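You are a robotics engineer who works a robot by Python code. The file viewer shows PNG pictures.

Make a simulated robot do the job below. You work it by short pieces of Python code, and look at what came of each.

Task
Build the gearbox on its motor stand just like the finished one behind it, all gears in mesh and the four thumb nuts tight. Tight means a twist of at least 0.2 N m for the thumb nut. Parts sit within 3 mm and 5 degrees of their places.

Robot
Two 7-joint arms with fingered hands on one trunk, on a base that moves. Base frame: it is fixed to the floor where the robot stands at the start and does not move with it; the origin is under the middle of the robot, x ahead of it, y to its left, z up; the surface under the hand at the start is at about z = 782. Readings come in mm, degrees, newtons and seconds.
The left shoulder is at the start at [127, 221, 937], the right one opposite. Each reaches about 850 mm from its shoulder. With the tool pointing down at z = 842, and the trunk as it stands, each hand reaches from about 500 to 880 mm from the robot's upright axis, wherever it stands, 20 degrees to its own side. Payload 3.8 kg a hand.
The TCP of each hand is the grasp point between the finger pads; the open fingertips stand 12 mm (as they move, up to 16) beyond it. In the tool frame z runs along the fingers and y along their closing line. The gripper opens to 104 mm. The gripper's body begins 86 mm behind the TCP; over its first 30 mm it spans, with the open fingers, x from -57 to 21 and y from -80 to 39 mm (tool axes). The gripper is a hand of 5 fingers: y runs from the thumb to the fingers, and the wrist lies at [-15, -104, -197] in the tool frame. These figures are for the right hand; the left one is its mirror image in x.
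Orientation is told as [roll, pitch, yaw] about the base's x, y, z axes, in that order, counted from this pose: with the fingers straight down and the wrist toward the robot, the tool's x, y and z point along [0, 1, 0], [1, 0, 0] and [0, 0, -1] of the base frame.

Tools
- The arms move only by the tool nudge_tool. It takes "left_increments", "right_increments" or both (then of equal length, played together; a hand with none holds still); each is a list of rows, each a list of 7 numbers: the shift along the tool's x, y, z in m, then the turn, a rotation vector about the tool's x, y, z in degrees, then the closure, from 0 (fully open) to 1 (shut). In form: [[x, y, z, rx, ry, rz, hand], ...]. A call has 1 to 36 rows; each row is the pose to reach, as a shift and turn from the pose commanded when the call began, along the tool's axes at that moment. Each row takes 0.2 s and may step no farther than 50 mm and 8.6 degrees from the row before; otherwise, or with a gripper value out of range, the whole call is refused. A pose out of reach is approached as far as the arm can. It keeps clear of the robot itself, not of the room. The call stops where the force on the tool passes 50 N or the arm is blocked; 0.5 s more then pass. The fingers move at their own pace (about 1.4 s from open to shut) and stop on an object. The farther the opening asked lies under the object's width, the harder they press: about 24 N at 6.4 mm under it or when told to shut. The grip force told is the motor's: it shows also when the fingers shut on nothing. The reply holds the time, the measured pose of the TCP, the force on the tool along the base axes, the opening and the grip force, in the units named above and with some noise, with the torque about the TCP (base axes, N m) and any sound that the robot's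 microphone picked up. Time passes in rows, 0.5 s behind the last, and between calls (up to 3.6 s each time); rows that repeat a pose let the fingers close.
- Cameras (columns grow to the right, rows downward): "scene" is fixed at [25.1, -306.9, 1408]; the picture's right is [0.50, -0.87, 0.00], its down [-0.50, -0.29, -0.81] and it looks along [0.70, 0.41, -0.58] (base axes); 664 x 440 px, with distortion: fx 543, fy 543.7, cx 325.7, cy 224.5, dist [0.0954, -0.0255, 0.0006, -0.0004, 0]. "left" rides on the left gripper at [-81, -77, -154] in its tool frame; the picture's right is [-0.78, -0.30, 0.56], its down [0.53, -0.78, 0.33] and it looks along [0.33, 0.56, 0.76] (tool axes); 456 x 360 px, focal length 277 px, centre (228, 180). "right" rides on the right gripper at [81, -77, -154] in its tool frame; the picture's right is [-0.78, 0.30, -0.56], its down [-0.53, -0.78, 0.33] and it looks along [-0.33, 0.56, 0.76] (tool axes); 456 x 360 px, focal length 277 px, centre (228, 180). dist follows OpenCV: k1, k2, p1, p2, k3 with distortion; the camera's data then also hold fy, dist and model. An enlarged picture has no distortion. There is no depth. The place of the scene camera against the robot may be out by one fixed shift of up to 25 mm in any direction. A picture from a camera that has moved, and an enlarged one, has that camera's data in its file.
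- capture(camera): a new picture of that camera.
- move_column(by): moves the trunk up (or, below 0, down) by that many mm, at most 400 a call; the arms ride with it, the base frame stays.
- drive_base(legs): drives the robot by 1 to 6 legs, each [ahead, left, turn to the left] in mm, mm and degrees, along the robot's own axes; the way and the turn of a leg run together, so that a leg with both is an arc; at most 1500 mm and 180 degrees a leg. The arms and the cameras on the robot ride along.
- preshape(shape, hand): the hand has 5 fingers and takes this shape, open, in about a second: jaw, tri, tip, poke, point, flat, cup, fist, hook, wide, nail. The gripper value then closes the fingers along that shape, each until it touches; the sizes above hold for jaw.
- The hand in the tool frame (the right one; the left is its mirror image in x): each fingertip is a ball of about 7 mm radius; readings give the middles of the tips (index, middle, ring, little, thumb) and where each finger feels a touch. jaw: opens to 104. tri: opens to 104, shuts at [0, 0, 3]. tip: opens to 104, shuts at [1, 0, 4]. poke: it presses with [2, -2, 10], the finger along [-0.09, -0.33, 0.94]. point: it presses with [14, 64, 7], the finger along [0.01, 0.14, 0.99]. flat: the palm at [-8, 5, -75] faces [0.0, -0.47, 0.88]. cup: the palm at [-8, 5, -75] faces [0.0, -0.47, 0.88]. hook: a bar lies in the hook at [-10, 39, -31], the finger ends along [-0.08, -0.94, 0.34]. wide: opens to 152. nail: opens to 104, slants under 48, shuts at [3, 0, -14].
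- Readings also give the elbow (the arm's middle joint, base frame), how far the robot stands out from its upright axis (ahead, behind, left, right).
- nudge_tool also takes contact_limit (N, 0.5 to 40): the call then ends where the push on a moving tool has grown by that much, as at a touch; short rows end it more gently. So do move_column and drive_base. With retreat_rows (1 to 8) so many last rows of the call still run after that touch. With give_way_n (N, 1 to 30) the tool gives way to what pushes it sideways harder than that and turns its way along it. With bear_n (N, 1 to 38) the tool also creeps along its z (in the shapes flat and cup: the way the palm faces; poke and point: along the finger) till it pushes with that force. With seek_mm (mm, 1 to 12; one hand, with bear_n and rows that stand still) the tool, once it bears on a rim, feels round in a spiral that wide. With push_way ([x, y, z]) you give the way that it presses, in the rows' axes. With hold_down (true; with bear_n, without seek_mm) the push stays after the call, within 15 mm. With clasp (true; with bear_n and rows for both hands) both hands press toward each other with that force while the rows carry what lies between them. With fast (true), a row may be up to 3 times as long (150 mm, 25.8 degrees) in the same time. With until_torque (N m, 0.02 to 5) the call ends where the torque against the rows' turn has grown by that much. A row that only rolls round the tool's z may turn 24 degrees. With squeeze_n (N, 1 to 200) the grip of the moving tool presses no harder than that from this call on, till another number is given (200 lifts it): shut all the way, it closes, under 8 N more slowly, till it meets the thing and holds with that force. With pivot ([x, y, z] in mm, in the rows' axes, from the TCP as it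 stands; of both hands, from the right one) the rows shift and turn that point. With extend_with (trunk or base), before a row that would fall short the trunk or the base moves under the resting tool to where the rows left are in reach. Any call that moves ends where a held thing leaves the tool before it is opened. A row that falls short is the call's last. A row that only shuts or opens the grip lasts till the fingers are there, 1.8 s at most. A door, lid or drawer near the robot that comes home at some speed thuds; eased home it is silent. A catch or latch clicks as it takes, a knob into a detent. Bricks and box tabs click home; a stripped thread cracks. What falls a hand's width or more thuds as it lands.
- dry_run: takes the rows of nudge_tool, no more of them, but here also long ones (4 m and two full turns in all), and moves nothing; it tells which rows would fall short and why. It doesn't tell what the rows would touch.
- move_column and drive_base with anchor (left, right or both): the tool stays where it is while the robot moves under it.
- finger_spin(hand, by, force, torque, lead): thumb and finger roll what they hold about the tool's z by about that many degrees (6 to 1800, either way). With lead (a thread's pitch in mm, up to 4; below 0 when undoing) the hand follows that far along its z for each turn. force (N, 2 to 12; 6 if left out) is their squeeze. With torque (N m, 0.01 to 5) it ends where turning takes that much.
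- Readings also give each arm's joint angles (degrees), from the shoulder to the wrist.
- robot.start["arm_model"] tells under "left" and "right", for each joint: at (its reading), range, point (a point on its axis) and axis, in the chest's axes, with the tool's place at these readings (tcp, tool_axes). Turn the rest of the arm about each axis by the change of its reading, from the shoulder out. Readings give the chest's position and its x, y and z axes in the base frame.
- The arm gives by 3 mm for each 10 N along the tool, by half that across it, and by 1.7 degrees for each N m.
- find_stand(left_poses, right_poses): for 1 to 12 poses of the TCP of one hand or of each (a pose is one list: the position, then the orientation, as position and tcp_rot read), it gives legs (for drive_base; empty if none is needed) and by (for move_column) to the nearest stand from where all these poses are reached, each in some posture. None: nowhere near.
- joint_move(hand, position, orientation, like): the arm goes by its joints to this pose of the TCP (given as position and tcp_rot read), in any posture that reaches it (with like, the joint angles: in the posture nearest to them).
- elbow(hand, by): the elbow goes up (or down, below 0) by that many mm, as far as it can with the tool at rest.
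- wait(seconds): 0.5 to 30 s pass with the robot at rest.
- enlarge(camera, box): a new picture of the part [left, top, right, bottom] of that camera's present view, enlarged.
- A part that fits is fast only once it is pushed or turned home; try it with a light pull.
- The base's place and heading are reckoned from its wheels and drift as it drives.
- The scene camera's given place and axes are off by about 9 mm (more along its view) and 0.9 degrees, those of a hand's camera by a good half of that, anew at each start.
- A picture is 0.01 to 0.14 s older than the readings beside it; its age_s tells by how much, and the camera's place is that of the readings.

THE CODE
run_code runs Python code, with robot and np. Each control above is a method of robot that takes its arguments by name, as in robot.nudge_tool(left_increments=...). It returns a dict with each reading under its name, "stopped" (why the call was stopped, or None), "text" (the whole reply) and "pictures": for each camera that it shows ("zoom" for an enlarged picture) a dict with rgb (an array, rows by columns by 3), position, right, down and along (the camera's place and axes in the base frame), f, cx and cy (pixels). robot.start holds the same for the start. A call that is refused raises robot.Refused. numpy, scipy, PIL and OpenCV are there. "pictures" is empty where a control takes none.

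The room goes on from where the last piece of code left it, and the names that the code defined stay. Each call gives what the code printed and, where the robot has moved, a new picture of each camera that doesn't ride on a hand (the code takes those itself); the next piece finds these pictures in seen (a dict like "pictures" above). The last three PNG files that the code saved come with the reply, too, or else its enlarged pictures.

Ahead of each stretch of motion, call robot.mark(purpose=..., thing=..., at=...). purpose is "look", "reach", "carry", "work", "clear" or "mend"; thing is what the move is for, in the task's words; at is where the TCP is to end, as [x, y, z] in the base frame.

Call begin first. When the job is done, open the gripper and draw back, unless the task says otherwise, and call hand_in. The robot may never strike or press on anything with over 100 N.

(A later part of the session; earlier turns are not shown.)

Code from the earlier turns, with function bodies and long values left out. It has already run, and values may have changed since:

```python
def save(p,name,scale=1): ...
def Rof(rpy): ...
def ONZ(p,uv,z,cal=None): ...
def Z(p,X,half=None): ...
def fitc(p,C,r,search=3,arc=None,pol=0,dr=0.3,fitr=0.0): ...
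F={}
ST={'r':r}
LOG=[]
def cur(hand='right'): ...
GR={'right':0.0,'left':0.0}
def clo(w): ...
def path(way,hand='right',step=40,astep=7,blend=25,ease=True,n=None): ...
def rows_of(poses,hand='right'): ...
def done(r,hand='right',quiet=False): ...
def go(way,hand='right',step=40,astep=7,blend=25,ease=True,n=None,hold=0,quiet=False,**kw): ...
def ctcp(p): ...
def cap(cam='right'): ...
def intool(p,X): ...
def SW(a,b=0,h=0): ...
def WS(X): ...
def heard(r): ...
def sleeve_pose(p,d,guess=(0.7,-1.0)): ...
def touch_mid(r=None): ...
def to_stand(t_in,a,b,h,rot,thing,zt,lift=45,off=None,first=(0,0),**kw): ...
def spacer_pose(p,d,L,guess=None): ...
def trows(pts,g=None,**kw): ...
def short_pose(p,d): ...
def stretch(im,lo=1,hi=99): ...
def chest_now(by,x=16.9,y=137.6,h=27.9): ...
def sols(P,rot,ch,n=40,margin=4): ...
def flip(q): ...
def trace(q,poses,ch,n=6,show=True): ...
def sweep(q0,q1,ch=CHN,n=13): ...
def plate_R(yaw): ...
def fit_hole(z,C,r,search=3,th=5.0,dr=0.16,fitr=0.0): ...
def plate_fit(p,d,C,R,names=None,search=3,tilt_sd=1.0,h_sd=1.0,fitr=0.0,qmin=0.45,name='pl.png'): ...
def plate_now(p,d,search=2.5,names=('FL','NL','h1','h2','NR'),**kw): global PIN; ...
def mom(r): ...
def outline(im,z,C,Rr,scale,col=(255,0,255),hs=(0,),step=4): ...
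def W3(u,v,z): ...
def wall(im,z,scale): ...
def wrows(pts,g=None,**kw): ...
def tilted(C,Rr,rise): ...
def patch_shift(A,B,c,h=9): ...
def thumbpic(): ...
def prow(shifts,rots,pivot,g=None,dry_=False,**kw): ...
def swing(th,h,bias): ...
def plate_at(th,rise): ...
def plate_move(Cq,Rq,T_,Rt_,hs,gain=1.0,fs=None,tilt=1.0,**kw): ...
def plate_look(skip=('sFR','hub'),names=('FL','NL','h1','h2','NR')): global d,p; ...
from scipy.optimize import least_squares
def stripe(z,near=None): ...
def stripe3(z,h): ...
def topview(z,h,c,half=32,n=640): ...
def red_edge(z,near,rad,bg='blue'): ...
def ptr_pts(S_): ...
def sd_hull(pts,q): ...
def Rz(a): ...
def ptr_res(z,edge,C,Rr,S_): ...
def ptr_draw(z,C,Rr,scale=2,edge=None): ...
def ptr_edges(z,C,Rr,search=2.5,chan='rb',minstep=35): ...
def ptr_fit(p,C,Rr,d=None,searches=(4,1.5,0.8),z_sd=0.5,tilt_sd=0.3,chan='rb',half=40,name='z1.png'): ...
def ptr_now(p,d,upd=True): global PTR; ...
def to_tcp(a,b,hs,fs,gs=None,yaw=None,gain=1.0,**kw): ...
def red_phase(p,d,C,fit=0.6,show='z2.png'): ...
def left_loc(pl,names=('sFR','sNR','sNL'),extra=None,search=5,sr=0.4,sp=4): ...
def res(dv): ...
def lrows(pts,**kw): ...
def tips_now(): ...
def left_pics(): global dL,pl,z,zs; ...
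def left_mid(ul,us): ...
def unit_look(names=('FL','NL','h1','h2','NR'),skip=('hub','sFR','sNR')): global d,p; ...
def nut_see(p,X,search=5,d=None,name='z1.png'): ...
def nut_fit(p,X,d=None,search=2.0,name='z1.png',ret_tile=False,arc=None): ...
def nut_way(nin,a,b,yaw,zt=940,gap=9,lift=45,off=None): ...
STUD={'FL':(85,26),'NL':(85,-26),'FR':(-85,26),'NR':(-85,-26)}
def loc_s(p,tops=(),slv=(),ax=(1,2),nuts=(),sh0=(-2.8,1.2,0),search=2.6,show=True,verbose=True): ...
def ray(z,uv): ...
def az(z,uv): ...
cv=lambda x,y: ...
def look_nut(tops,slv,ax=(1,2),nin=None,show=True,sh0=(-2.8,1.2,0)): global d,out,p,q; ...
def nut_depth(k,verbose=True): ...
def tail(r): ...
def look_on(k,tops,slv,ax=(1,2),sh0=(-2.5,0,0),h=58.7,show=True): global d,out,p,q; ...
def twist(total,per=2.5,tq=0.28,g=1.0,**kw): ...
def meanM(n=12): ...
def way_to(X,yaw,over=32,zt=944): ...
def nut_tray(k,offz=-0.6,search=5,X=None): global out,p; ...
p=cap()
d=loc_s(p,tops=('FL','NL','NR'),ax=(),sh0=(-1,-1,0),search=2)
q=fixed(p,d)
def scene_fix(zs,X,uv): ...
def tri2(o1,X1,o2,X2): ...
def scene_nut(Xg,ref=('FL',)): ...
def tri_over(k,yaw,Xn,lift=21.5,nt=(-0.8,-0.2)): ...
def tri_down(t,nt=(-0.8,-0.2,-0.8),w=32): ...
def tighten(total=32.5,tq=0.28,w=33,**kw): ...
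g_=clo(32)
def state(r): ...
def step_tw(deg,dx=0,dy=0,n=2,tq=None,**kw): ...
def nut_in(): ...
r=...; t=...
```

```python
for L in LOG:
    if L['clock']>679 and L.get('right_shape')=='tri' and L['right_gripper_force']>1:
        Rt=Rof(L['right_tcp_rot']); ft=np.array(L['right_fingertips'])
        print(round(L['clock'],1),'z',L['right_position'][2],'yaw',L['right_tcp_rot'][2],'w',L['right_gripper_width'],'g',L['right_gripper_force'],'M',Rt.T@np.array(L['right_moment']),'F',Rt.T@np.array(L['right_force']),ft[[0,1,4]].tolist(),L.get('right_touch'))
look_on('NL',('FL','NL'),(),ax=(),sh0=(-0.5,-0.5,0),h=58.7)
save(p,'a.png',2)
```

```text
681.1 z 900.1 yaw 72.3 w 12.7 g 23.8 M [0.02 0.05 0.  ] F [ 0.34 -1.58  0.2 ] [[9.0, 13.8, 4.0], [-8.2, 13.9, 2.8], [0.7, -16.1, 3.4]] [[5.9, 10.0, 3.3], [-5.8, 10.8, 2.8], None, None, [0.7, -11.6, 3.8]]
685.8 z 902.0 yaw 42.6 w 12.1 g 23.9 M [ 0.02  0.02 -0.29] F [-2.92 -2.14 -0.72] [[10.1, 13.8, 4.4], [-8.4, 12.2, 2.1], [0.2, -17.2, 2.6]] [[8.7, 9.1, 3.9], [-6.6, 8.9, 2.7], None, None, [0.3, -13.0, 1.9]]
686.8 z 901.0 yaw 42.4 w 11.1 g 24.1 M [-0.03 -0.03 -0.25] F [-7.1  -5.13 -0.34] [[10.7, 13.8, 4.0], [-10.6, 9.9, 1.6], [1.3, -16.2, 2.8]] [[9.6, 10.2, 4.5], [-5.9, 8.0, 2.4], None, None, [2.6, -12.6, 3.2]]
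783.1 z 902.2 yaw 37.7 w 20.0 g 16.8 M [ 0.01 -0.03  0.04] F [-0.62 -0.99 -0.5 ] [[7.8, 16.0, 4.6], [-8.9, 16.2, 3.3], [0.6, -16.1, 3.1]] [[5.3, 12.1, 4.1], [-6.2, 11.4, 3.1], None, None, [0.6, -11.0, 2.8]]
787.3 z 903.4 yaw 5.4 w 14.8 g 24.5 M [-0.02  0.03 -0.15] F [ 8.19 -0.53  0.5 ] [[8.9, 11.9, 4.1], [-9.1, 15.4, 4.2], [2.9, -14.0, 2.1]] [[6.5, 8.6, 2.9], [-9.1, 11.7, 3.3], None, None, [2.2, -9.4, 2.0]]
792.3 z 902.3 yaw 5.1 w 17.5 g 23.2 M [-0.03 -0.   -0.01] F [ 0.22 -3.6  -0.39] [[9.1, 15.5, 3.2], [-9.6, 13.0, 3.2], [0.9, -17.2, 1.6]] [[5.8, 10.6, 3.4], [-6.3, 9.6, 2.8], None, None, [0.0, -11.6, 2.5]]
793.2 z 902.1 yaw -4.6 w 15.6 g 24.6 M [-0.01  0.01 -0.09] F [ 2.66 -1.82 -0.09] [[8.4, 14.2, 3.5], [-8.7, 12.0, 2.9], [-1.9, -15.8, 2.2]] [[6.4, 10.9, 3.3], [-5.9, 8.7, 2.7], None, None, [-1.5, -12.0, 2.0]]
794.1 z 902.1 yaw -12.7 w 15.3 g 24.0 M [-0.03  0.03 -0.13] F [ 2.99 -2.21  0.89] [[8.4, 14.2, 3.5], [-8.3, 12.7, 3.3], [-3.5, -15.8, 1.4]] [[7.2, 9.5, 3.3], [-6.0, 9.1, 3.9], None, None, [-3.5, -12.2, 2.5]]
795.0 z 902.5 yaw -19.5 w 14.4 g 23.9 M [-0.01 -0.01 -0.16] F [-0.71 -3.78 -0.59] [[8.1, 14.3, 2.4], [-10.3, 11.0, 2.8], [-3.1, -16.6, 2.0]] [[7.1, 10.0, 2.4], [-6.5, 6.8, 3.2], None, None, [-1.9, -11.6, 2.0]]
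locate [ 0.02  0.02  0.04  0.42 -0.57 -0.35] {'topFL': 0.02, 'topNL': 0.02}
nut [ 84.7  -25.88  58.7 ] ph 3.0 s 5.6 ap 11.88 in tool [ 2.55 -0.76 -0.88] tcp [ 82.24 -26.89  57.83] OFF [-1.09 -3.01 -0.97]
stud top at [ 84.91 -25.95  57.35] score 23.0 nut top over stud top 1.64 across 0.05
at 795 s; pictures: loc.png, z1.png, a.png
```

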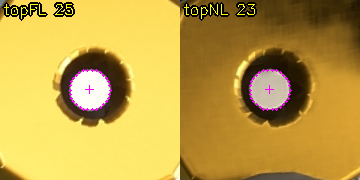

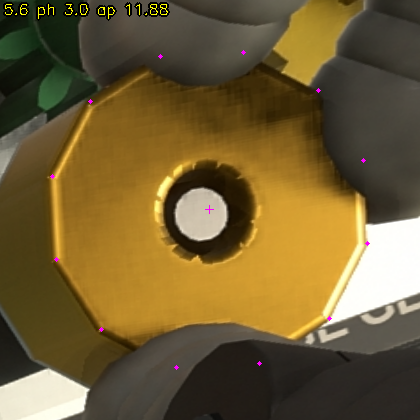

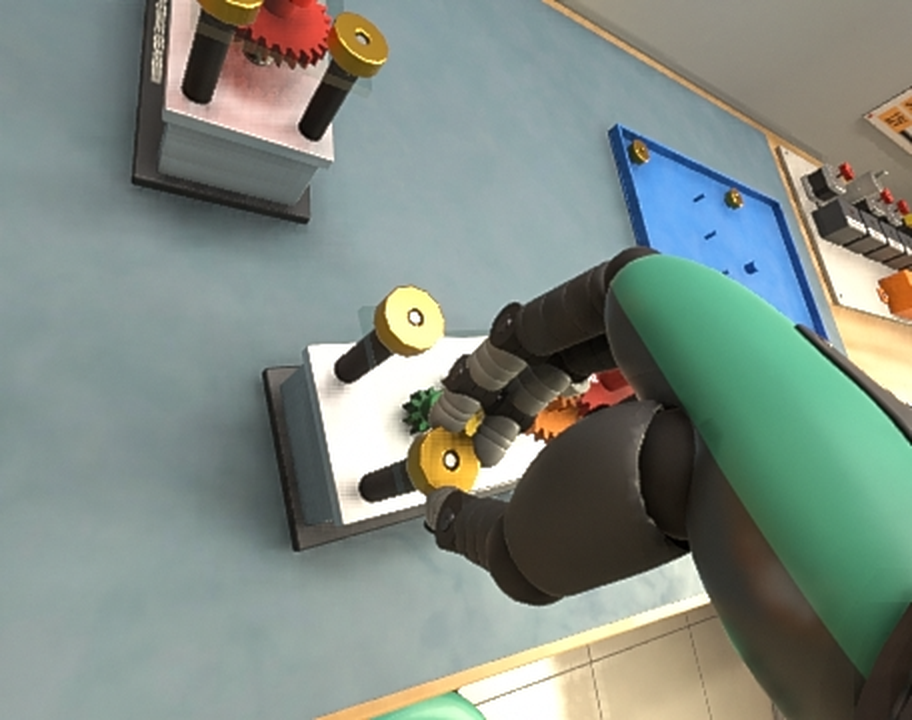

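```python
r=robot.wait(seconds=1.0); done(r,quiet=True); print(r['clock'],r['right_gripper_width']); state(r); t=nut_in()
```

```text
796.0 14.4
   yaw -19.6 Mz 0.16 F_tool [-2.18 -3.15 -0.17] g 24.1 tips [[6.5, 14.5, 2.9], [-10.3, 11.0, 2.8], [-1.2, -16.0, 1.8]] touch [[5.6, 9.3, 3.0], [-6.7, 6.9, 2.4], None, None, [-1.3, -11.7, 1.3]]
   stud top in tool [ 2.63 -0.88  0.64] s 23
at 796 s; pictures: scene, 3094_zoom.png
```

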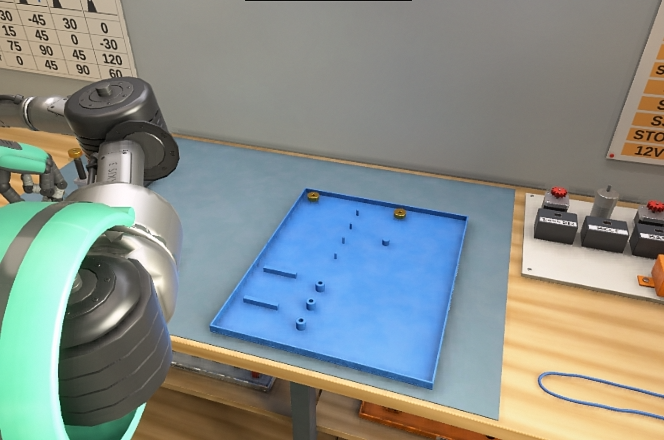

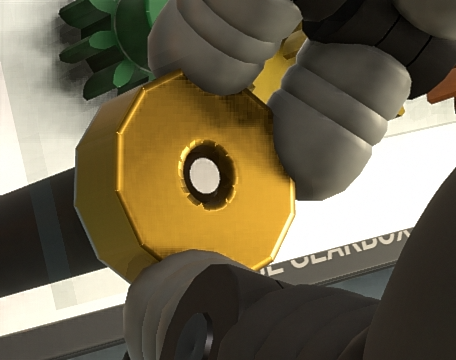

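```python
r=step_tw(8,dx=1.5,dy=-0.4,n=4); t=nut_in()
```

```text
yaw -27.4 Mz 0.21 F_tool [-6.8  -2.9  -0.55] g 23.9 tips [[8.7, 14.2, 3.3], [-10.3, 11.0, 2.8], [-2.6, -15.4, 2.5]] touch [[5.9, 10.6, 3.2], [-6.2, 8.1, 2.4], None, None, [-0.3, -10.7, 1.7]]
   stud top in tool [ 2.89 -0.6   0.64] s 24
at 797 s; pictures: scene, 3098_zoom.png
```

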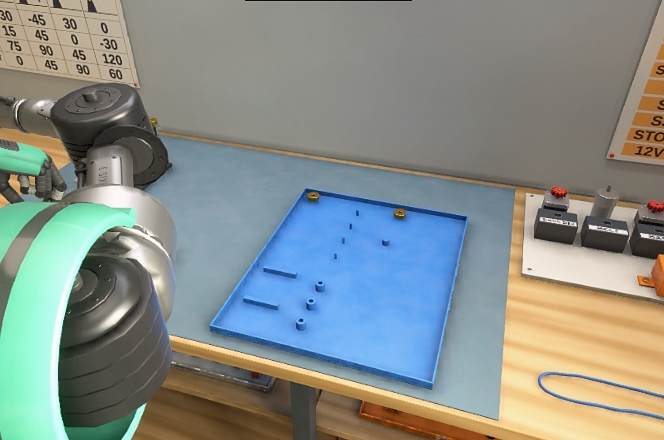

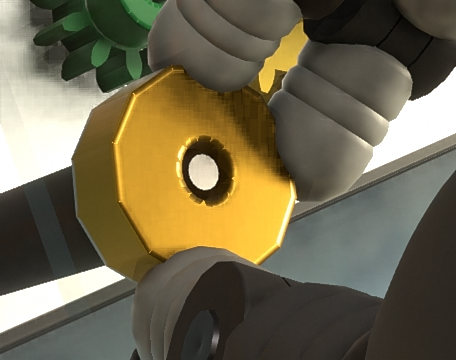

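```python
r=step_tw(5,dx=1.0,dy=-0.4,n=3); t=nut_in()
print(r['right_position'],[l for l in r['text'].split('\n') if 'allow' in l])
```

```text
yaw -32.6 Mz 0.22 F_tool [-8.08  0.18 -0.14] g 24.3 tips [[10.4, 15.2, 2.8], [-9.2, 8.7, 2.9], [-2.0, -13.7, 0.7]] touch [[8.4, 11.6, 2.5], [-5.1, 6.8, 3.0], None, None, [-0.1, -10.1, 1.7]]
   stud top in tool [3.96 1.03 0.62] s 21
[434.3, 469.2, 903.8] ["right joints allow a turn about the tool's z of: [20.0, -200.0]"]
at 798 s; pictures: scene, 3102_zoom.png
```

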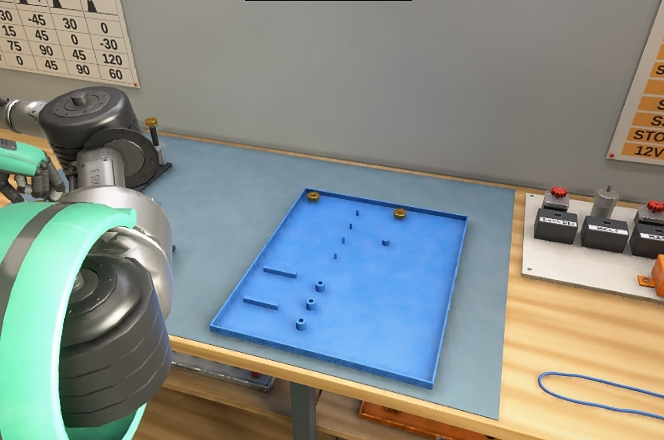

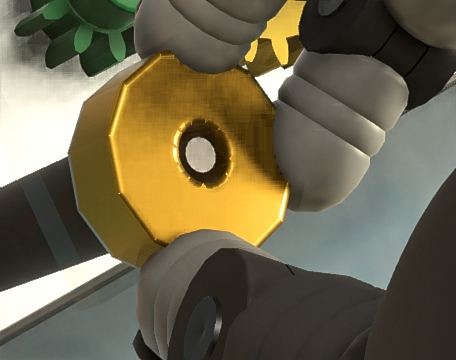

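```python
robot.mark(purpose="clear",thing="thumb nut",at=cur()[0].tolist())
r=trows([(0,0,0,clo(32))]); print(r['right_fingertips'])
look_on('NL',('FL','NL'),(),ax=(1,),sh0=(-0.5,-0.5,0),h=58.7)
for k in ('FL','NL'):
    X=SW(*STUD[k],57.35); z=Z(p,X); C,rr,s_=fitc(z,X,2.0,search=5,pol=-1); print(k,WS(C)-[*STUD[k],57.35],s_)
save(p,'a.png',2)
```

```text
t 800.1 P [437.2, 470.0, 903.4] rot [-0.4, -0.1, -32.6] F [0.6, 0.5, -1.2] M [0.01, -0.02, -0.02] w 31.0 g 0.0 stop None ["right joints allow a turn about the tool's z of: [20.0, -200.0]"] {'right_mean force': [-2.36, -2.09, -0.67], "right joints allow a turn about the tool's z of": [20.0, -200.0]}
[[9.6, 21.6, 4.0], [-8.6, 24.0, 3.6], [-24.9, -5.9, -57.2], [-36.7, -8.8, -62.2], [0.2, -24.8, 2.8]]
locate [-0.04  0.03  0.03  1.08  1.08 -0.81] {'topFL': 0.02, 'topNL': 0.02}
nut [ 84.63 -25.9   58.7 ] ph 2.5 s 8.2 ap 11.80 in tool [ 0.65 -1.14 -0.19] tcp [ 83.34 -25.7   58.51] OFF [ 0.06 -2.24 -0.75]
stud top at [ 84.98 -25.99  57.35] score 25.5 nut top over stud top 1.80 across 0.14
FL [0.65 1.45 0.  ] 25.270494
NL [0.59 1.78 0.  ] 24.383223
at 800 s; pictures: scene, loc.png, z1.png, a.png
```

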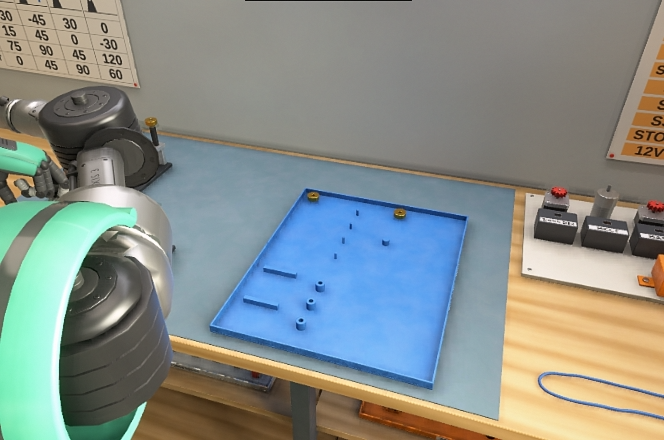

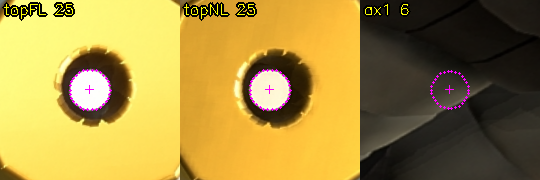

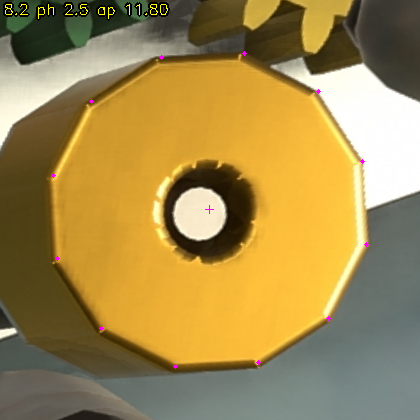

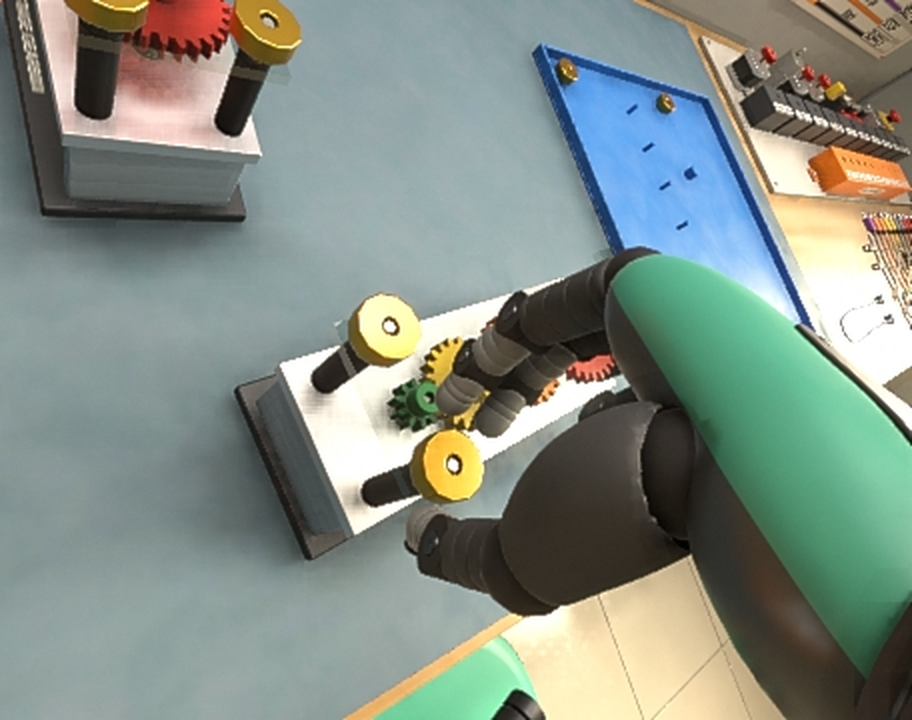

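```python
def regrip_pose(yaw,t,nt=(0.7,-0.3,-0.9),per=7.5):
    P0,Rt=cur(); Xn=P0+Rt@np.array(t); Pn=Xn-Rof([0,0,yaw])@np.array(nt)
    dy=abs(yaw-ST['r']['right_tcp_rot'][2]); n=max(2,int(np.ceil(dy/per))+1)
    return go([(Pn,yaw)],n=n)
robot.mark(purpose="mend",thing="thumb nut",at=cur()[0].tolist())
r=regrip_pose(-3.5,intool(q,SW(84.95,-26,58.7)))
look_on('NL',('FL','NL'),(),ax=(),sh0=(0,0,0),h=58.7,show=False); t=nut_in()
```

```text
t 801.7 P [437.2, 471.3, 901.7] rot [0.4, -0.1, -3.9] F [-0.3, 0.3, 0.6] M [0.05, -0.03, -0.03] w 31.1 g 0.1 stop None ["right joints allow a turn about the tool's z of: [50.0, -170.0]"] {"right joints allow a turn about the tool's z of": [50.0, -170.0]}
locate [-0.   -0.01  0.03 -0.72  0.19 -0.62] {'topFL': 0.02, 'topNL': 0.02}
nut [ 84.58 -25.97  58.7 ] ph 2.0 s 7.6 ap 11.88 in tool [-0.78 -1.93 -1.38] tcp [ 84.55 -23.89  57.32] OFF [-1.24 -2.69 -1.26]
stud top at [ 84.93 -25.95  57.35] score 19.8 nut top over stud top 1.80 across -0.14
   stud top in tool [-0.76 -1.73  0.65] s 20
at 802 s; pictures: scene, z1.png
```

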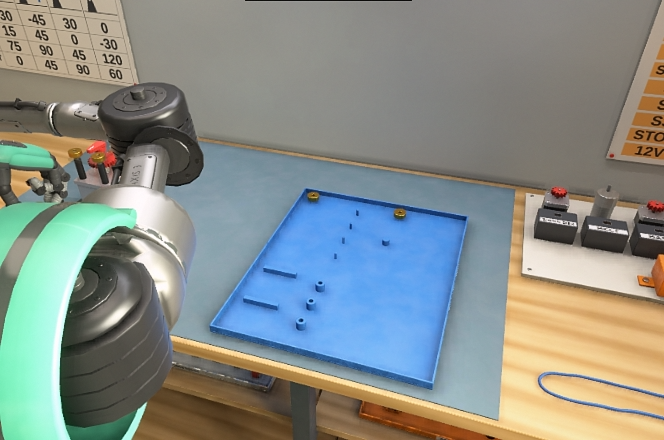

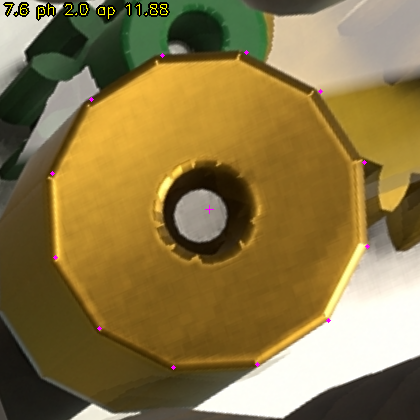

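```python
r=robot.nudge_tool(right_increments=[[0,-0.0005,0,0,0,0,1.0]]*5,squeeze_n=24); GR['right']=1.0; done(r,quiet=True); state(r); nut_in()
robot.mark(purpose="work",thing="thumb nut",at=cur()[0].tolist())
r=step_tw(15,n=9,tq=0.3); t=nut_in(); print(r['clock'])
```

```text
yaw -4.1 Mz 0.03 F_tool [ 1.27  0.91 -0.79] g 16.6 tips [[9.1, 12.1, 4.3], [-8.8, 12.8, 3.4], [0.4, -17.4, 2.8]] touch [[6.9, 8.9, 4.0], [-5.4, 9.2, 3.1], None, None, [0.7, -12.8, 3.1]]
   stud top in tool [-0.54 -0.91  0.65] s 21
   yaw -18.5 Mz 0.13 F_tool [ 3.11  1.39 -1.47] g 24.1 tips [[9.1, 10.3, 3.7], [-8.5, 14.0, 4.2], [-4.1, -17.0, 1.5]] touch [[6.0, 8.5, 3.7], [-5.6, 10.0, 3.5], None, None, [-2.6, -13.2, 2.6]]
   stud top in tool [-1.82 -0.83  0.64] s 23
805.8
at 806 s; pictures: scene, 3125_zoom.png, 3128_zoom.png
```

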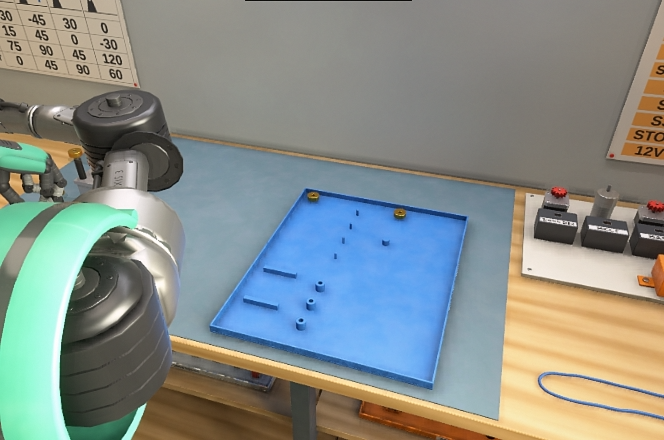

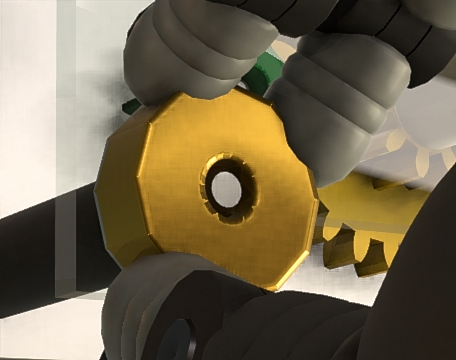

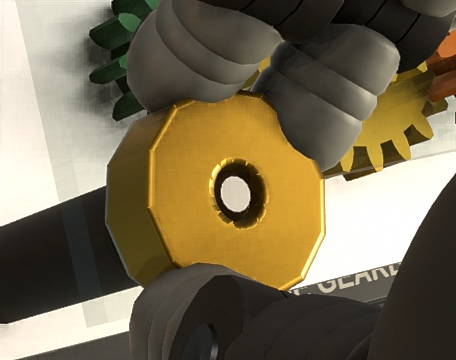

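```python
r=step_tw(7,dx=-0.8,n=8,tq=0.3); t=nut_in(); print(r['clock'])
```

```text
yaw -25.7 Mz 0.22 F_tool [-3.02  1.78 -1.01] g 23.9 tips [[4.9, 14.2, 4.3], [-8.3, 12.0, 2.1], [1.0, -17.9, 3.5]] touch [[5.8, 9.4, 5.1], [-6.2, 7.7, 2.7], None, None, [1.3, -12.9, 2.9]]
   stud top in tool [ 0.33 -0.92  0.66] s 24
807.9
at 808 s; pictures: scene, 3132_zoom.png
```

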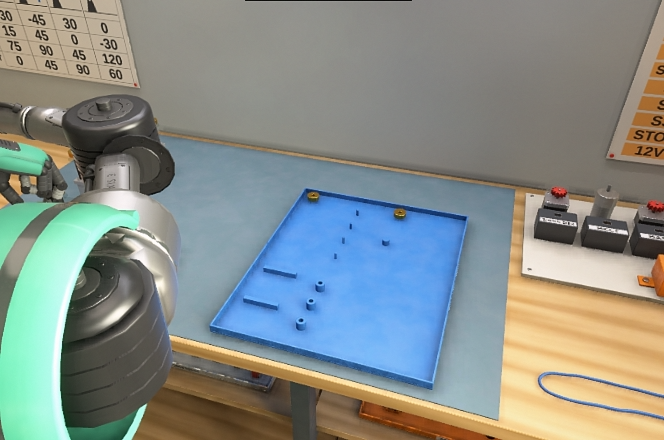

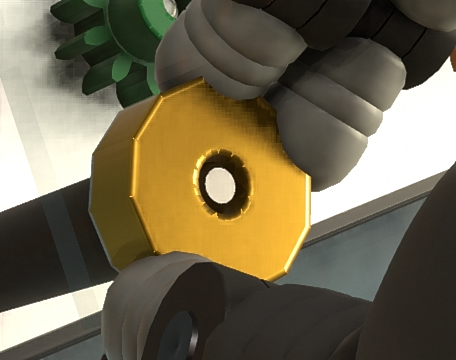

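```python
r=step_tw(9,dx=0.3,n=3); t=nut_in(); print(r['clock'])
look_on('NL',('FL','NL'),(),ax=(),sh0=(0,0,0),h=58.7,show=False)
```

```text
yaw -35.0 Mz 0.07 F_tool [-7.19 -1.56 -0.28] g 24.2 tips [[5.8, 13.8, 5.0], [-10.9, 1.9, -1.4], [2.8, -10.2, 1.7]] touch [[5.7, 13.1, 5.8], [-7.3, -1.7, 5.6], None, None, [2.9, -9.9, 2.3]]
   stud top in tool [4.61 1.78 0.62] s 13
809.0
locate [0. 0. 0. 0. 0. 0.] NONE
nut [ 83.65 -24.25  58.7 ] ph 10.5 s 3.1 ap 11.96 in tool [ 3.68  0.18 -1.46] tcp [ 81.62 -27.33  57.26] OFF [-3.07 -1.38 -1.  ]
stud top at [ 83.47 -22.55  57.35] score 10.7 nut top over stud top 1.48 across -1.70
at 809 s; pictures: scene, z1.png
```

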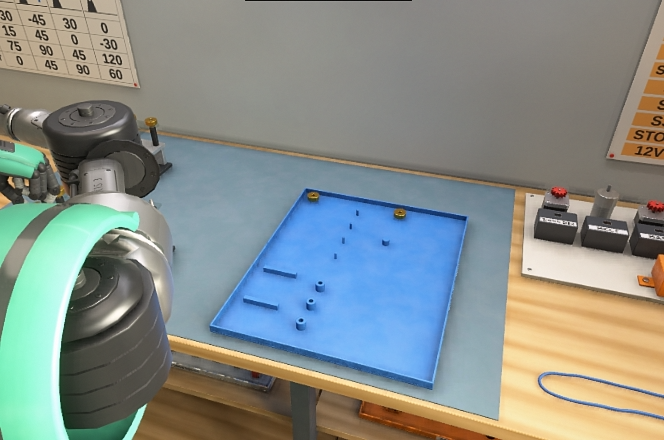

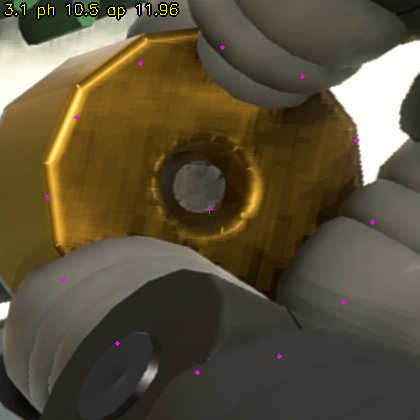

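```python
robot.mark(purpose="clear",thing="thumb nut",at=cur()[0].tolist())
r=trows([(0,0,0,clo(34))]); print(r['right_fingertips']); heard(r)
look_on('NL',('FL','NL'),(),ax=(),sh0=(0,0,0),h=58.7)
def studs_raw(ks):
    A={}
    for k in ks:
        X=SW(*STUD[k],57.35); z=Z(p,X); C,rr,s_=fitc(z,X,2.0,search=5,pol=-1); print(k,WS(C)-[*STUD[k],57.35],s_); A[k]=C
    return A
A=studs_raw(('FL','NL')); w=A['FL']-A['NL']; print('stand yaw',np.degrees(np.arctan2(w[1],w[0])))
o_=nut_fit(p,SW(85,26,58.7),d=d,name='z2.png'); print('FL nut',o_)
save(p,'a.png',2)
```

```text
t 811.5 P [433.9, 468.6, 902.9] rot [-0.4, 0.0, -34.8] F [-0.6, -0.1, 0.4] M [0.04, 0.01, 0.0] w 38.7 g 0.0 stop None ["right joints allow a turn about the tool's z of: [20.0, -210.0]"] {'right_mean force': [0.59, 2.46, 9.91], "right joints allow a turn about the tool's z of": [20.0, -210.0]}
[[7.6, 24.6, 3.9], [-9.3, 25.6, 3.8], [-25.1, -7.3, -54.0], [-35.9, -7.9, -62.5], [0.8, -31.1, 3.3]]
['right_mean force: [0.59, 2.46, 9.91]']
locate [-0.03 -0.01 -0.35  0.09  1.24 -0.51] {'topFL': 0.1, 'topNL': 0.1}
nut [ 84.8  -25.91  58.7 ] ph 22.0 s 8.1 ap 11.88 in tool [ 3.6   2.07 -1.42] tcp [ 84.32 -30.05  57.34] OFF [ 1.19 -3.11 -0.08]
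stud top at [ 85.09 -25.98  57.35] score 25.3 nut top over stud top 1.72 across 0.11
FL [-1.02  1.33  0.  ] 25.162722
NL [-0.41  1.34  0.  ] 25.167604
stand yaw 18.82399254787004
FL nut (array([485.61, 490.78, 904.34]), np.float64(27.0), np.float32(8.487398), 11.88)
at 811 s; pictures: scene, z1.png, z2.png, a.png
```

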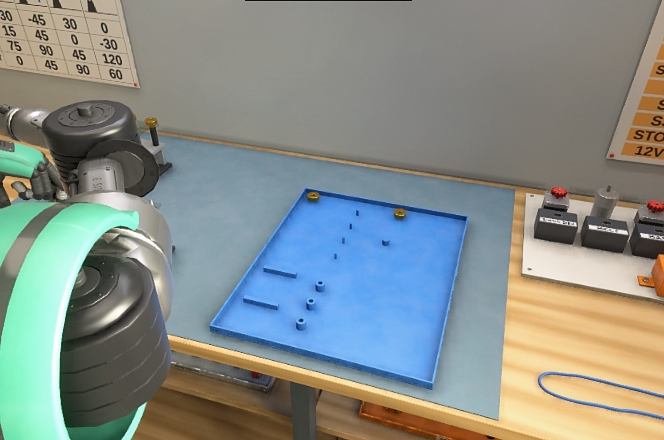

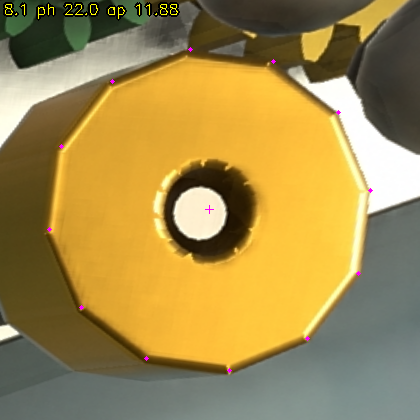

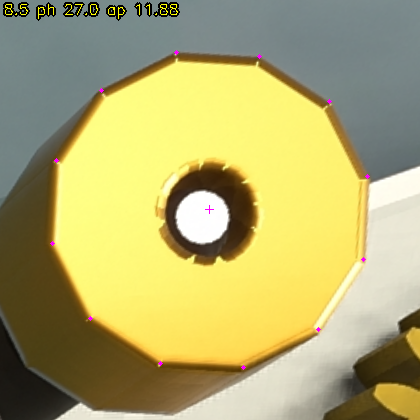

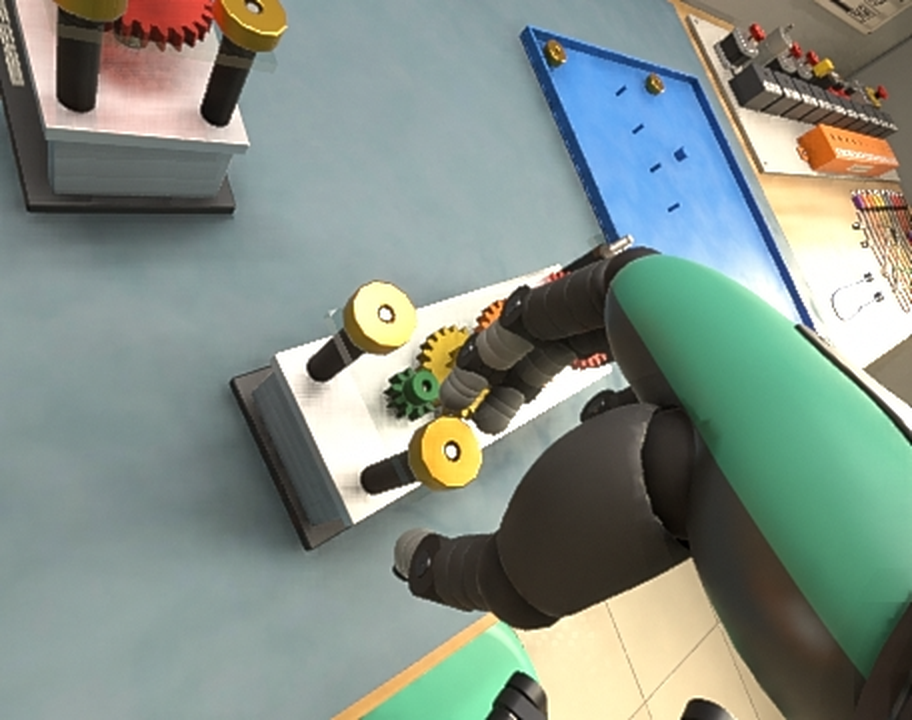

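```python
p_=cap(); T,Rt=ctcp(p_); z=Z(p_,T+Rt@np.array([0,0,0.65]))
def phase_from(pts,c,yaw):
    zz_=(T+Rt@np.array([0,0,-0.7]))[2]
    t=np.array([intool(p_,ONZ(z,uv,zz_)) for uv in pts])[:,:2]
    f=lambda x:np.linalg.norm(t-x,axis=1)-12.1
    c=least_squares(f,intool(p_,ONZ(z,c,zz_))[:2]).x
    al=np.degrees(np.arctan2(t[:,0]-c[0],t[:,1]-c[1]))+yaw-15
    m=np.degrees(np.angle(np.exp(1j*np.radians(al*12)).mean()))/12
    print('centre',c,'phase %.1f'%m,np.round((al-m+15)%30-15,1))
phase_from([(148,122),(140,178),(163,232),(275,290),(308,255),(318,200)],(228,190),-4.1)
phase_from([(175,103),(147,148),(150,207),(182,258),(292,287),(324,243),(325,180)],(238,192),-18.5)
phase_from([(135,140),(133,197),(160,248),(283,272),(310,220)],(223,183),-25.7)
save(z,'a.png',1)
```

```text
centre [-0.45 -0.44] phase 2.8 [ 4.4  4.   4.3 -4.8 -5.1 -3.1]
centre [-1.48 -0.5 ] phase 1.7 [  2.5   3.2   2.7   3.9 -10.2  -7.1  -2.7]
centre [ 0.74 -0.83] phase -5.1 [ 1.3  0.8  0.2 -4.1  1.3]
at 811 s; pictures: a.png
```

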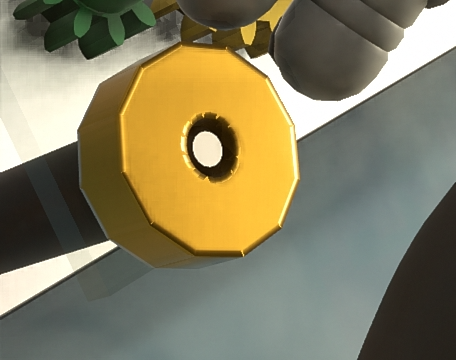

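```python
for L in LOG:
    if L['clock']>556:
        ex=[l[:150] for l in L['text'].split('\n') if not l.startswith(('left_','right_','right j','chest','stands','robot x','trunk','clock','fingers rolled','strokes'))]
        if ex: print(round(L['clock'],1),ex)
print(LOG[-1]['text'][-900:])
```

```text
566.0 ["stopped in row 3 (right hand): the force on the tool changed by as much as was asked; the commanded pose now lies on the row's line, as far along as t"]
676.0 ['stopped: it turns too hard, or the strokes slip, at about 0.15 N m']
765.8 ['stopped: it turns too hard, or the strokes slip, at about 0.17 N m']
773.0 ['stopped: it turns too hard, or the strokes slip, at about 0.17 N m']
-60.3, 2.4]]
left_joint angles: [90.6, 99.3, -53.6, 126.9, 90.0, -77.1, 29.3]
left_elbow: [-182.6, 614.4, 1121.3]
right_position: [433.9, 468.6, 902.9]
right_tcp_rot: [-0.4, 0.0, -34.8]
right_force: [-0.6, -0.1, 0.4]
right_mean force: [0.59, 2.46, 9.91]
right_moment: [0.04, 0.01, 0.0]
right_gripper_width: 38.7
right_gripper_force: 0.0
right_shape: tri
right_fingertips: [[7.6, 24.6, 3.9], [-9.3, 25.6, 3.8], [-25.1, -7.3, -54.0], [-35.9, -7.9, -62.5], [0.8, -31.1, 3.3]]
right_joint angles: [102.0, -14.1, -91.3, 59.3, 64.1, -115.1, 129.7]
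right_elbow: [373.5, 190.3, 1104.8]
right joints allow a turn about the tool's z of: [20.0, -210.0]
trunk travel left (down, up): [-184.0, 273.0]
robot x, y, heading: [16.9, 137.8, 27.9]
stands out: [565.0, 385.0, 582.0, 335.0]
chest position: [38.9, 150.2, 1107.4]
chest axes: [[0.8684, 0.4562, -0.1941], [-0.4651, 0.8853, -0.0002], [0.1718, 0.0905, 0.981]]
at 811 s; pictures: none, as the robot has not moved
```

```python
def probe(verbose=True):
    p_=cap(); T,Rt=ctcp(p_); X=T+Rt@np.array([0,0,0.65]); z=Z(p_,X)
    C,rr,s_=fitc(z,X,2.0,search=5,pol=-1); t=intool(p_,C)
    o_=nut_fit(p_,C+[0,0,1.5],search=0.8)
    if verbose: print('   stud in tool',t[:2],'s %.0f'%s_,'ph %.1f (%.1f)'%(o_[1],o_[2]))
    return t,float(o_[1])
robot.mark(purpose="mend",thing="thumb nut",at=(cur()[0]+cur()[1]@np.array([3,2,0])).tolist())
r=regrip_pose(16,intool(q,SW(85.05,-26,58.7)),nt=(0.5,0.6,-0.9)); print(r['right_fingertips'])
look_on('NL',('FL','NL'),(),ax=(),sh0=(0,0,0),h=58.7,show=False); t,ph=probe()
```

```text
t 814.2 P [438.6, 473.0, 902.4] rot [0.5, -0.4, 15.9] F [-0.4, 1.4, -0.5] M [0.0, 0.0, 0.0] w 35.2 g 0.0 stop None ["right joints allow a turn about the tool's z of: [70.0, -160.0]"] {"right joints allow a turn about the tool's z of": [70.0, -160.0]}
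[[7.6, 24.6, 3.9], [-8.8, 24.1, 4.3], [-25.1, -7.3, -54.0], [-35.9, -7.9, -62.5], [0.0, -24.6, 3.7]]
locate [-0.03  0.01 -0.    0.25  1.1  -0.19] {'topNL': 0.0}
nut [ 84.65 -25.94  58.7 ] ph 22.5 s 7.2 ap 11.96 in tool [-0.51 -1.59 -0.91] tcp [ 85.08 -24.32  57.8 ] OFF [ 0.74 -1.34 -1.04]
stud top at [ 84.92 -26.    57.35] score 17.5 nut top over stud top 1.69 across -0.13
   stud in tool [-0.29 -1.59] s 17 ph 22.5 (7.3)
at 814 s; pictures: scene, z1.png
```

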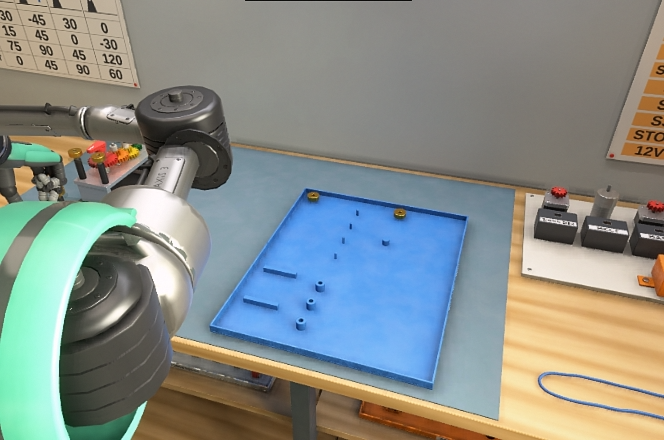

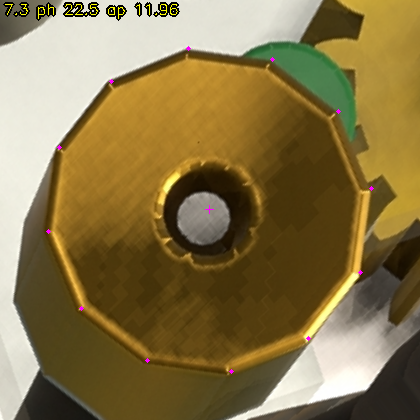

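```python
def tighten2(first=12,per=2.5,goal=0.255,nmax=8,dy0=-0.6,dx0=0.0,w=33):
    hist=[]
    r=robot.nudge_tool(right_increments=[[dx0/1000,dy0/1000,0,0,0,0,1.0]]*5,squeeze_n=24); GR['right']=1.0; done(r,quiet=True); state(r); t,ph=probe()
    robot.mark(purpose="work",thing="thumb nut",at=cur()[0].tolist())
    r=step_tw(first,n=max(2,int(round(first/2.5)))); 
    for i in range(nmax+1):
        M=r['right_moment'][2]; ft=np.array(r['right_fingertips']); Fx=(cur()[1].T@np.array(r['right_force']))[0]
        t,ph=probe(); hist.append((round(r['clock'],1),M,ph))
        bad=ft[1,1]-t[1]<9.5 or t[0]>2.6 or t[0]<-3.6 or abs(Fx)>7.5
        if M>=goal or bad or i==nmax: print('END',M,'bad' if bad else ''); break
        dx=float(np.clip(0.7*(t[0]+0.5),0,1.5)) if t[0]>-0.5 else (-0.5 if t[0]<-2.3 else 0.0)
        r=step_tw(per,dx=dx,n=2)
    robot.mark(purpose="clear",thing="thumb nut",at=cur()[0].tolist())
    r=trows([(0,0,0,clo(w))]); heard(r); t,ph=probe(); print(hist,'final ph',ph)
    return hist
H=tighten2()
```

```text
yaw 15.9 Mz 0.00 F_tool [-2.18 -0.73 -0.12] g 24.3 tips [[7.4, 12.2, 3.6], [-7.9, 11.6, 4.4], [-1.3, -18.2, 2.3]] touch [[7.4, 8.2, 4.9], [-6.4, 7.5, 4.0], None, None, [-0.6, -13.8, 3.0]]
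   stud in tool [ 0.13 -1.55] s 17 ph 23.5 (5.0)
   yaw 4.3 Mz 0.12 F_tool [-5.21 -2.49 -0.99] g 23.8 tips [[7.4, 12.2, 3.6], [-10.6, 10.6, 2.5], [-3.3, -18.2, 2.6]] touch [[5.9, 7.7, 4.6], [-7.7, 7.1, 3.2], None, None, [-0.6, -13.7, 2.9]]
   stud in tool [-0.42 -1.19] s 20 ph 22.5 (5.7)
   yaw 1.8 Mz 0.19 F_tool [-3.9  -0.02  0.16] g 24.0 tips [[7.4, 12.2, 3.6], [-7.2, 10.9, 4.3], [-1.7, -18.7, 3.6]] touch [[7.0, 7.7, 3.2], [-4.7, 7.9, 3.9], None, None, [-0.2, -14.7, 2.8]]
   stud in tool [ 1.75 -2.33] s 21 ph 22.0 (5.6)
   yaw -0.5 Mz 0.26 F_tool [-8.3  -0.72 -0.91] g 23.9 tips [[8.6, 11.5, 3.8], [-7.2, 10.9, 4.3], [-1.7, -18.7, 3.6]] touch [[6.3, 7.9, 3.5], [-6.2, 7.3, 4.5], None, None, [-0.1, -15.5, 3.1]]
   stud in tool [ 1.06 -2.56] s 21 ph 20.5 (5.6)
END 0.26 bad
t 822.4 P [439.7, 471.7, 900.2] rot [0.7, -0.3, -0.5] F [0.4, -0.9, 0.3] M [-0.02, 0.02, 0.03] w 34.2 g 0.1 stop None ["right joints allow a turn about the tool's z of: [50.0, -170.0]"] {'right_mean force': [-0.12, -2.08, 0.45], "right joints allow a turn about the tool's z of": [50.0, -170.0]}
['right_mean force: [-0.12, -2.08, 0.45]']
   stud in tool [-0.18 -2.27] s 18 ph 22.0 (7.5)
[(818.8, 0.12, 22.5), (819.6, 0.19, 22.0), (820.3, 0.26, 20.5)] final ph 22.0
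at 822 s; pictures: scene, z1.png
```

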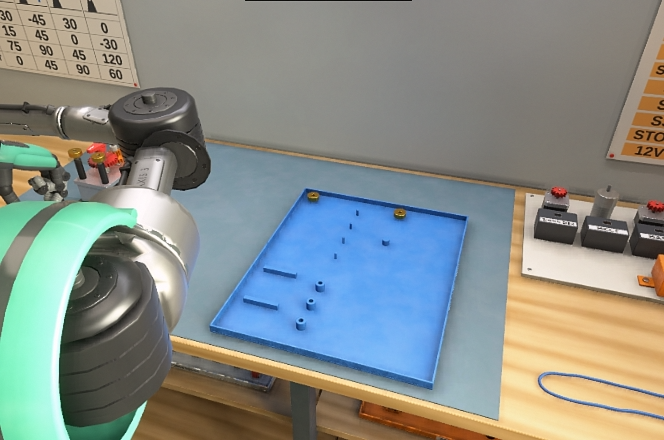

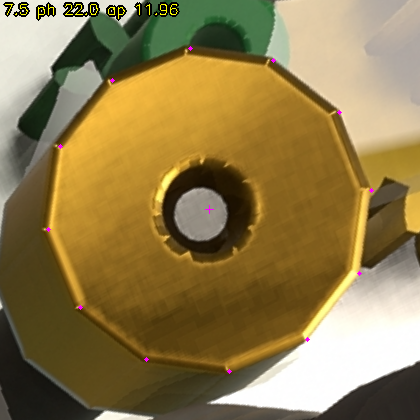

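```python
Tn,way=way_to(F['nutB'],-41,over=34)
w2=way+[(Tn,-41),(Tn+[0,0,60],-41),(SW(-85,-26,100),-42),(SW(-85,-26,57),-42),(SW(-85,-26,57),-68)]
print(robot.dry_run(right_increments=rows_of(path(w2,blend=18,step=80,astep=14)))['text'])
```

```text
every row is in reach
right fingertips at the last pose, as now bent (base frame): [[507.0, 296.0, 901.0], [490.0, 290.0, 901.0], [464.0, 312.0, 961.0], [453.0, 308.0, 968.0], [481.0, 338.0, 902.0]]
at 822 s; pictures: scene
```

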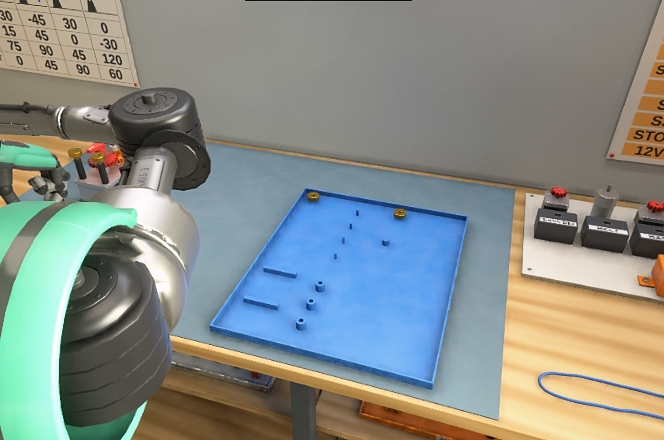

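```python
way[0]=([cur()[0][0],cur()[0][1],948],None)
robot.mark(purpose="reach",thing="thumb nut",at=Tn.tolist())
r=go(way,blend=14); heard(r); print(cur()[0]-(Tn+[0,0,34]))
r=robot.preshape(shape='tip',hand='right'); done(r); GR['right']=0.0
t=nut_tray('nutB',search=6); save(p,'a.png',2)
```

```text
t 827.6 P [852.5, 0.7, 834.6] rot [0.0, 0.0, -41.6] F [-0.1, -1.1, 1.3] M [0.04, 0.02, 0.0] w 33.8 g 0.0 stop None ["right joints allow a turn about the tool's z of: [10.0, -80.0]"] {"right joints allow a turn about the tool's z of": [10.0, -80.0]}
[]
[-5.41 -0.53  2.07]
t 828.5 P [852.5, 0.4, 834.5] rot [0.0, 0.0, -41.6] F [0.1, 0.6, 0.2] M [0.02, -0.01, 0.01] w 99.9 g 0.0 stop None [] {}
raw OFF [-0.97 -2.39  0.25] nut [859.86   4.43 798.48] ph 19.0 s 9.0 ap 12.12 in tool [ 5.5   3.96 35.74]
at 829 s; pictures: scene, z1.png, a.png
```

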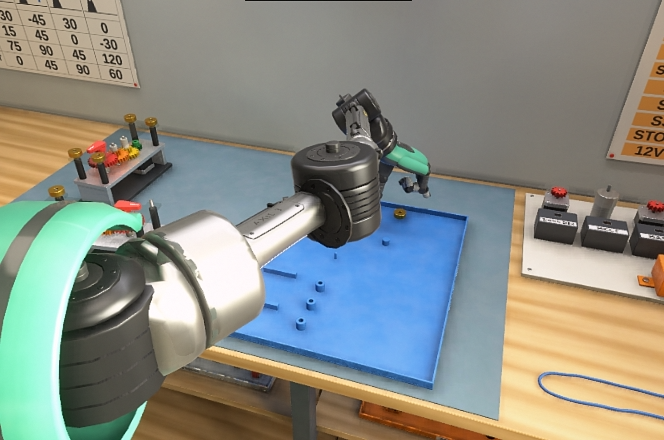

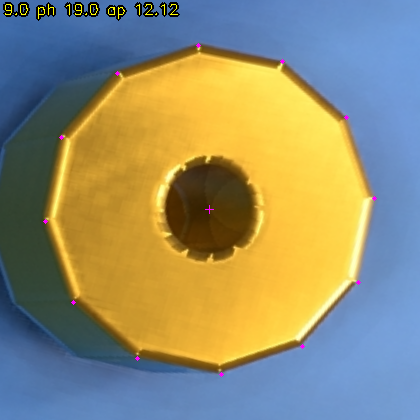

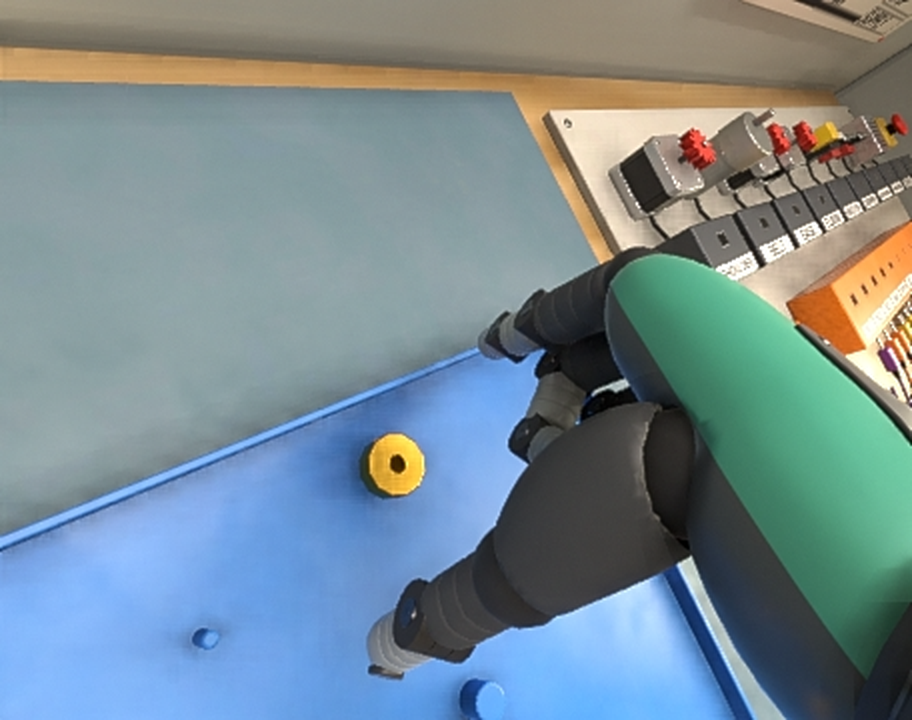

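```python
NT=np.array([0.2,0.0,-0.6]); e=t-NT; g_=clo(34); c=e[:2]*0.7
r=trows([(c[0],c[1],3,g_),(c[0],c[1],8,g_),(c[0],c[1],13,g_),(c[0],c[1],17,g_),(c[0],c[1],20,g_)])
t=nut_tray('nutB')
if np.linalg.norm((t-NT)[:2])<3.5:
    e=t-NT; c=e[:2]*0.9; dz=e[2]-0.3
    r=trows([(c[0],c[1],dz*f,g_) for f in (0.15,0.45,0.75,0.92,1.0)],contact_limit=3)
    t=nut_tray('nutB'); print(r['right_fingertips'])
save(p,'a.png',2)
```

```text
t 830.0 P [858.0, 0.2, 813.7] rot [0.0, 0.1, -41.6] F [0.2, -0.3, -0.2] M [0.0, -0.01, -0.01] w 36.0 g 7.6 stop None ["right joints allow a turn about the tool's z of: [10.0, -80.0]"] {"right joints allow a turn about the tool's z of": [10.0, -80.0]}
raw OFF [-0.14 -4.16 -0.89] nut [859.94   5.52 799.61] ph 19.5 s 8.9 ap 12.12 in tool [ 2.06  0.67 14.97]
t 831.3 P [858.1, 1.1, 799.3] rot [0.0, 0.1, -41.6] F [0.5, 0.0, 0.1] M [0.01, 0.0, 0.0] w 33.3 g 0.0 stop None ["right joints allow a turn about the tool's z of: [10.0, -70.0]"] {"right joints allow a turn about the tool's z of": [10.0, -70.0]}
raw OFF [-2.75 -3.03 -0.16] nut [860.94   4.05 798.88] ph 18.5 s 8.8 ap 12.12 in tool [-0.01  0.13  0.57]
[[-0.5, 23.6, 4.5], [-8.7, -3.5, -46.8], [-24.5, -6.1, -54.5], [-36.2, -8.1, -61.7], [-0.3, -25.4, 3.2]]
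at 831 s; pictures: scene, z1.png, a.png
```

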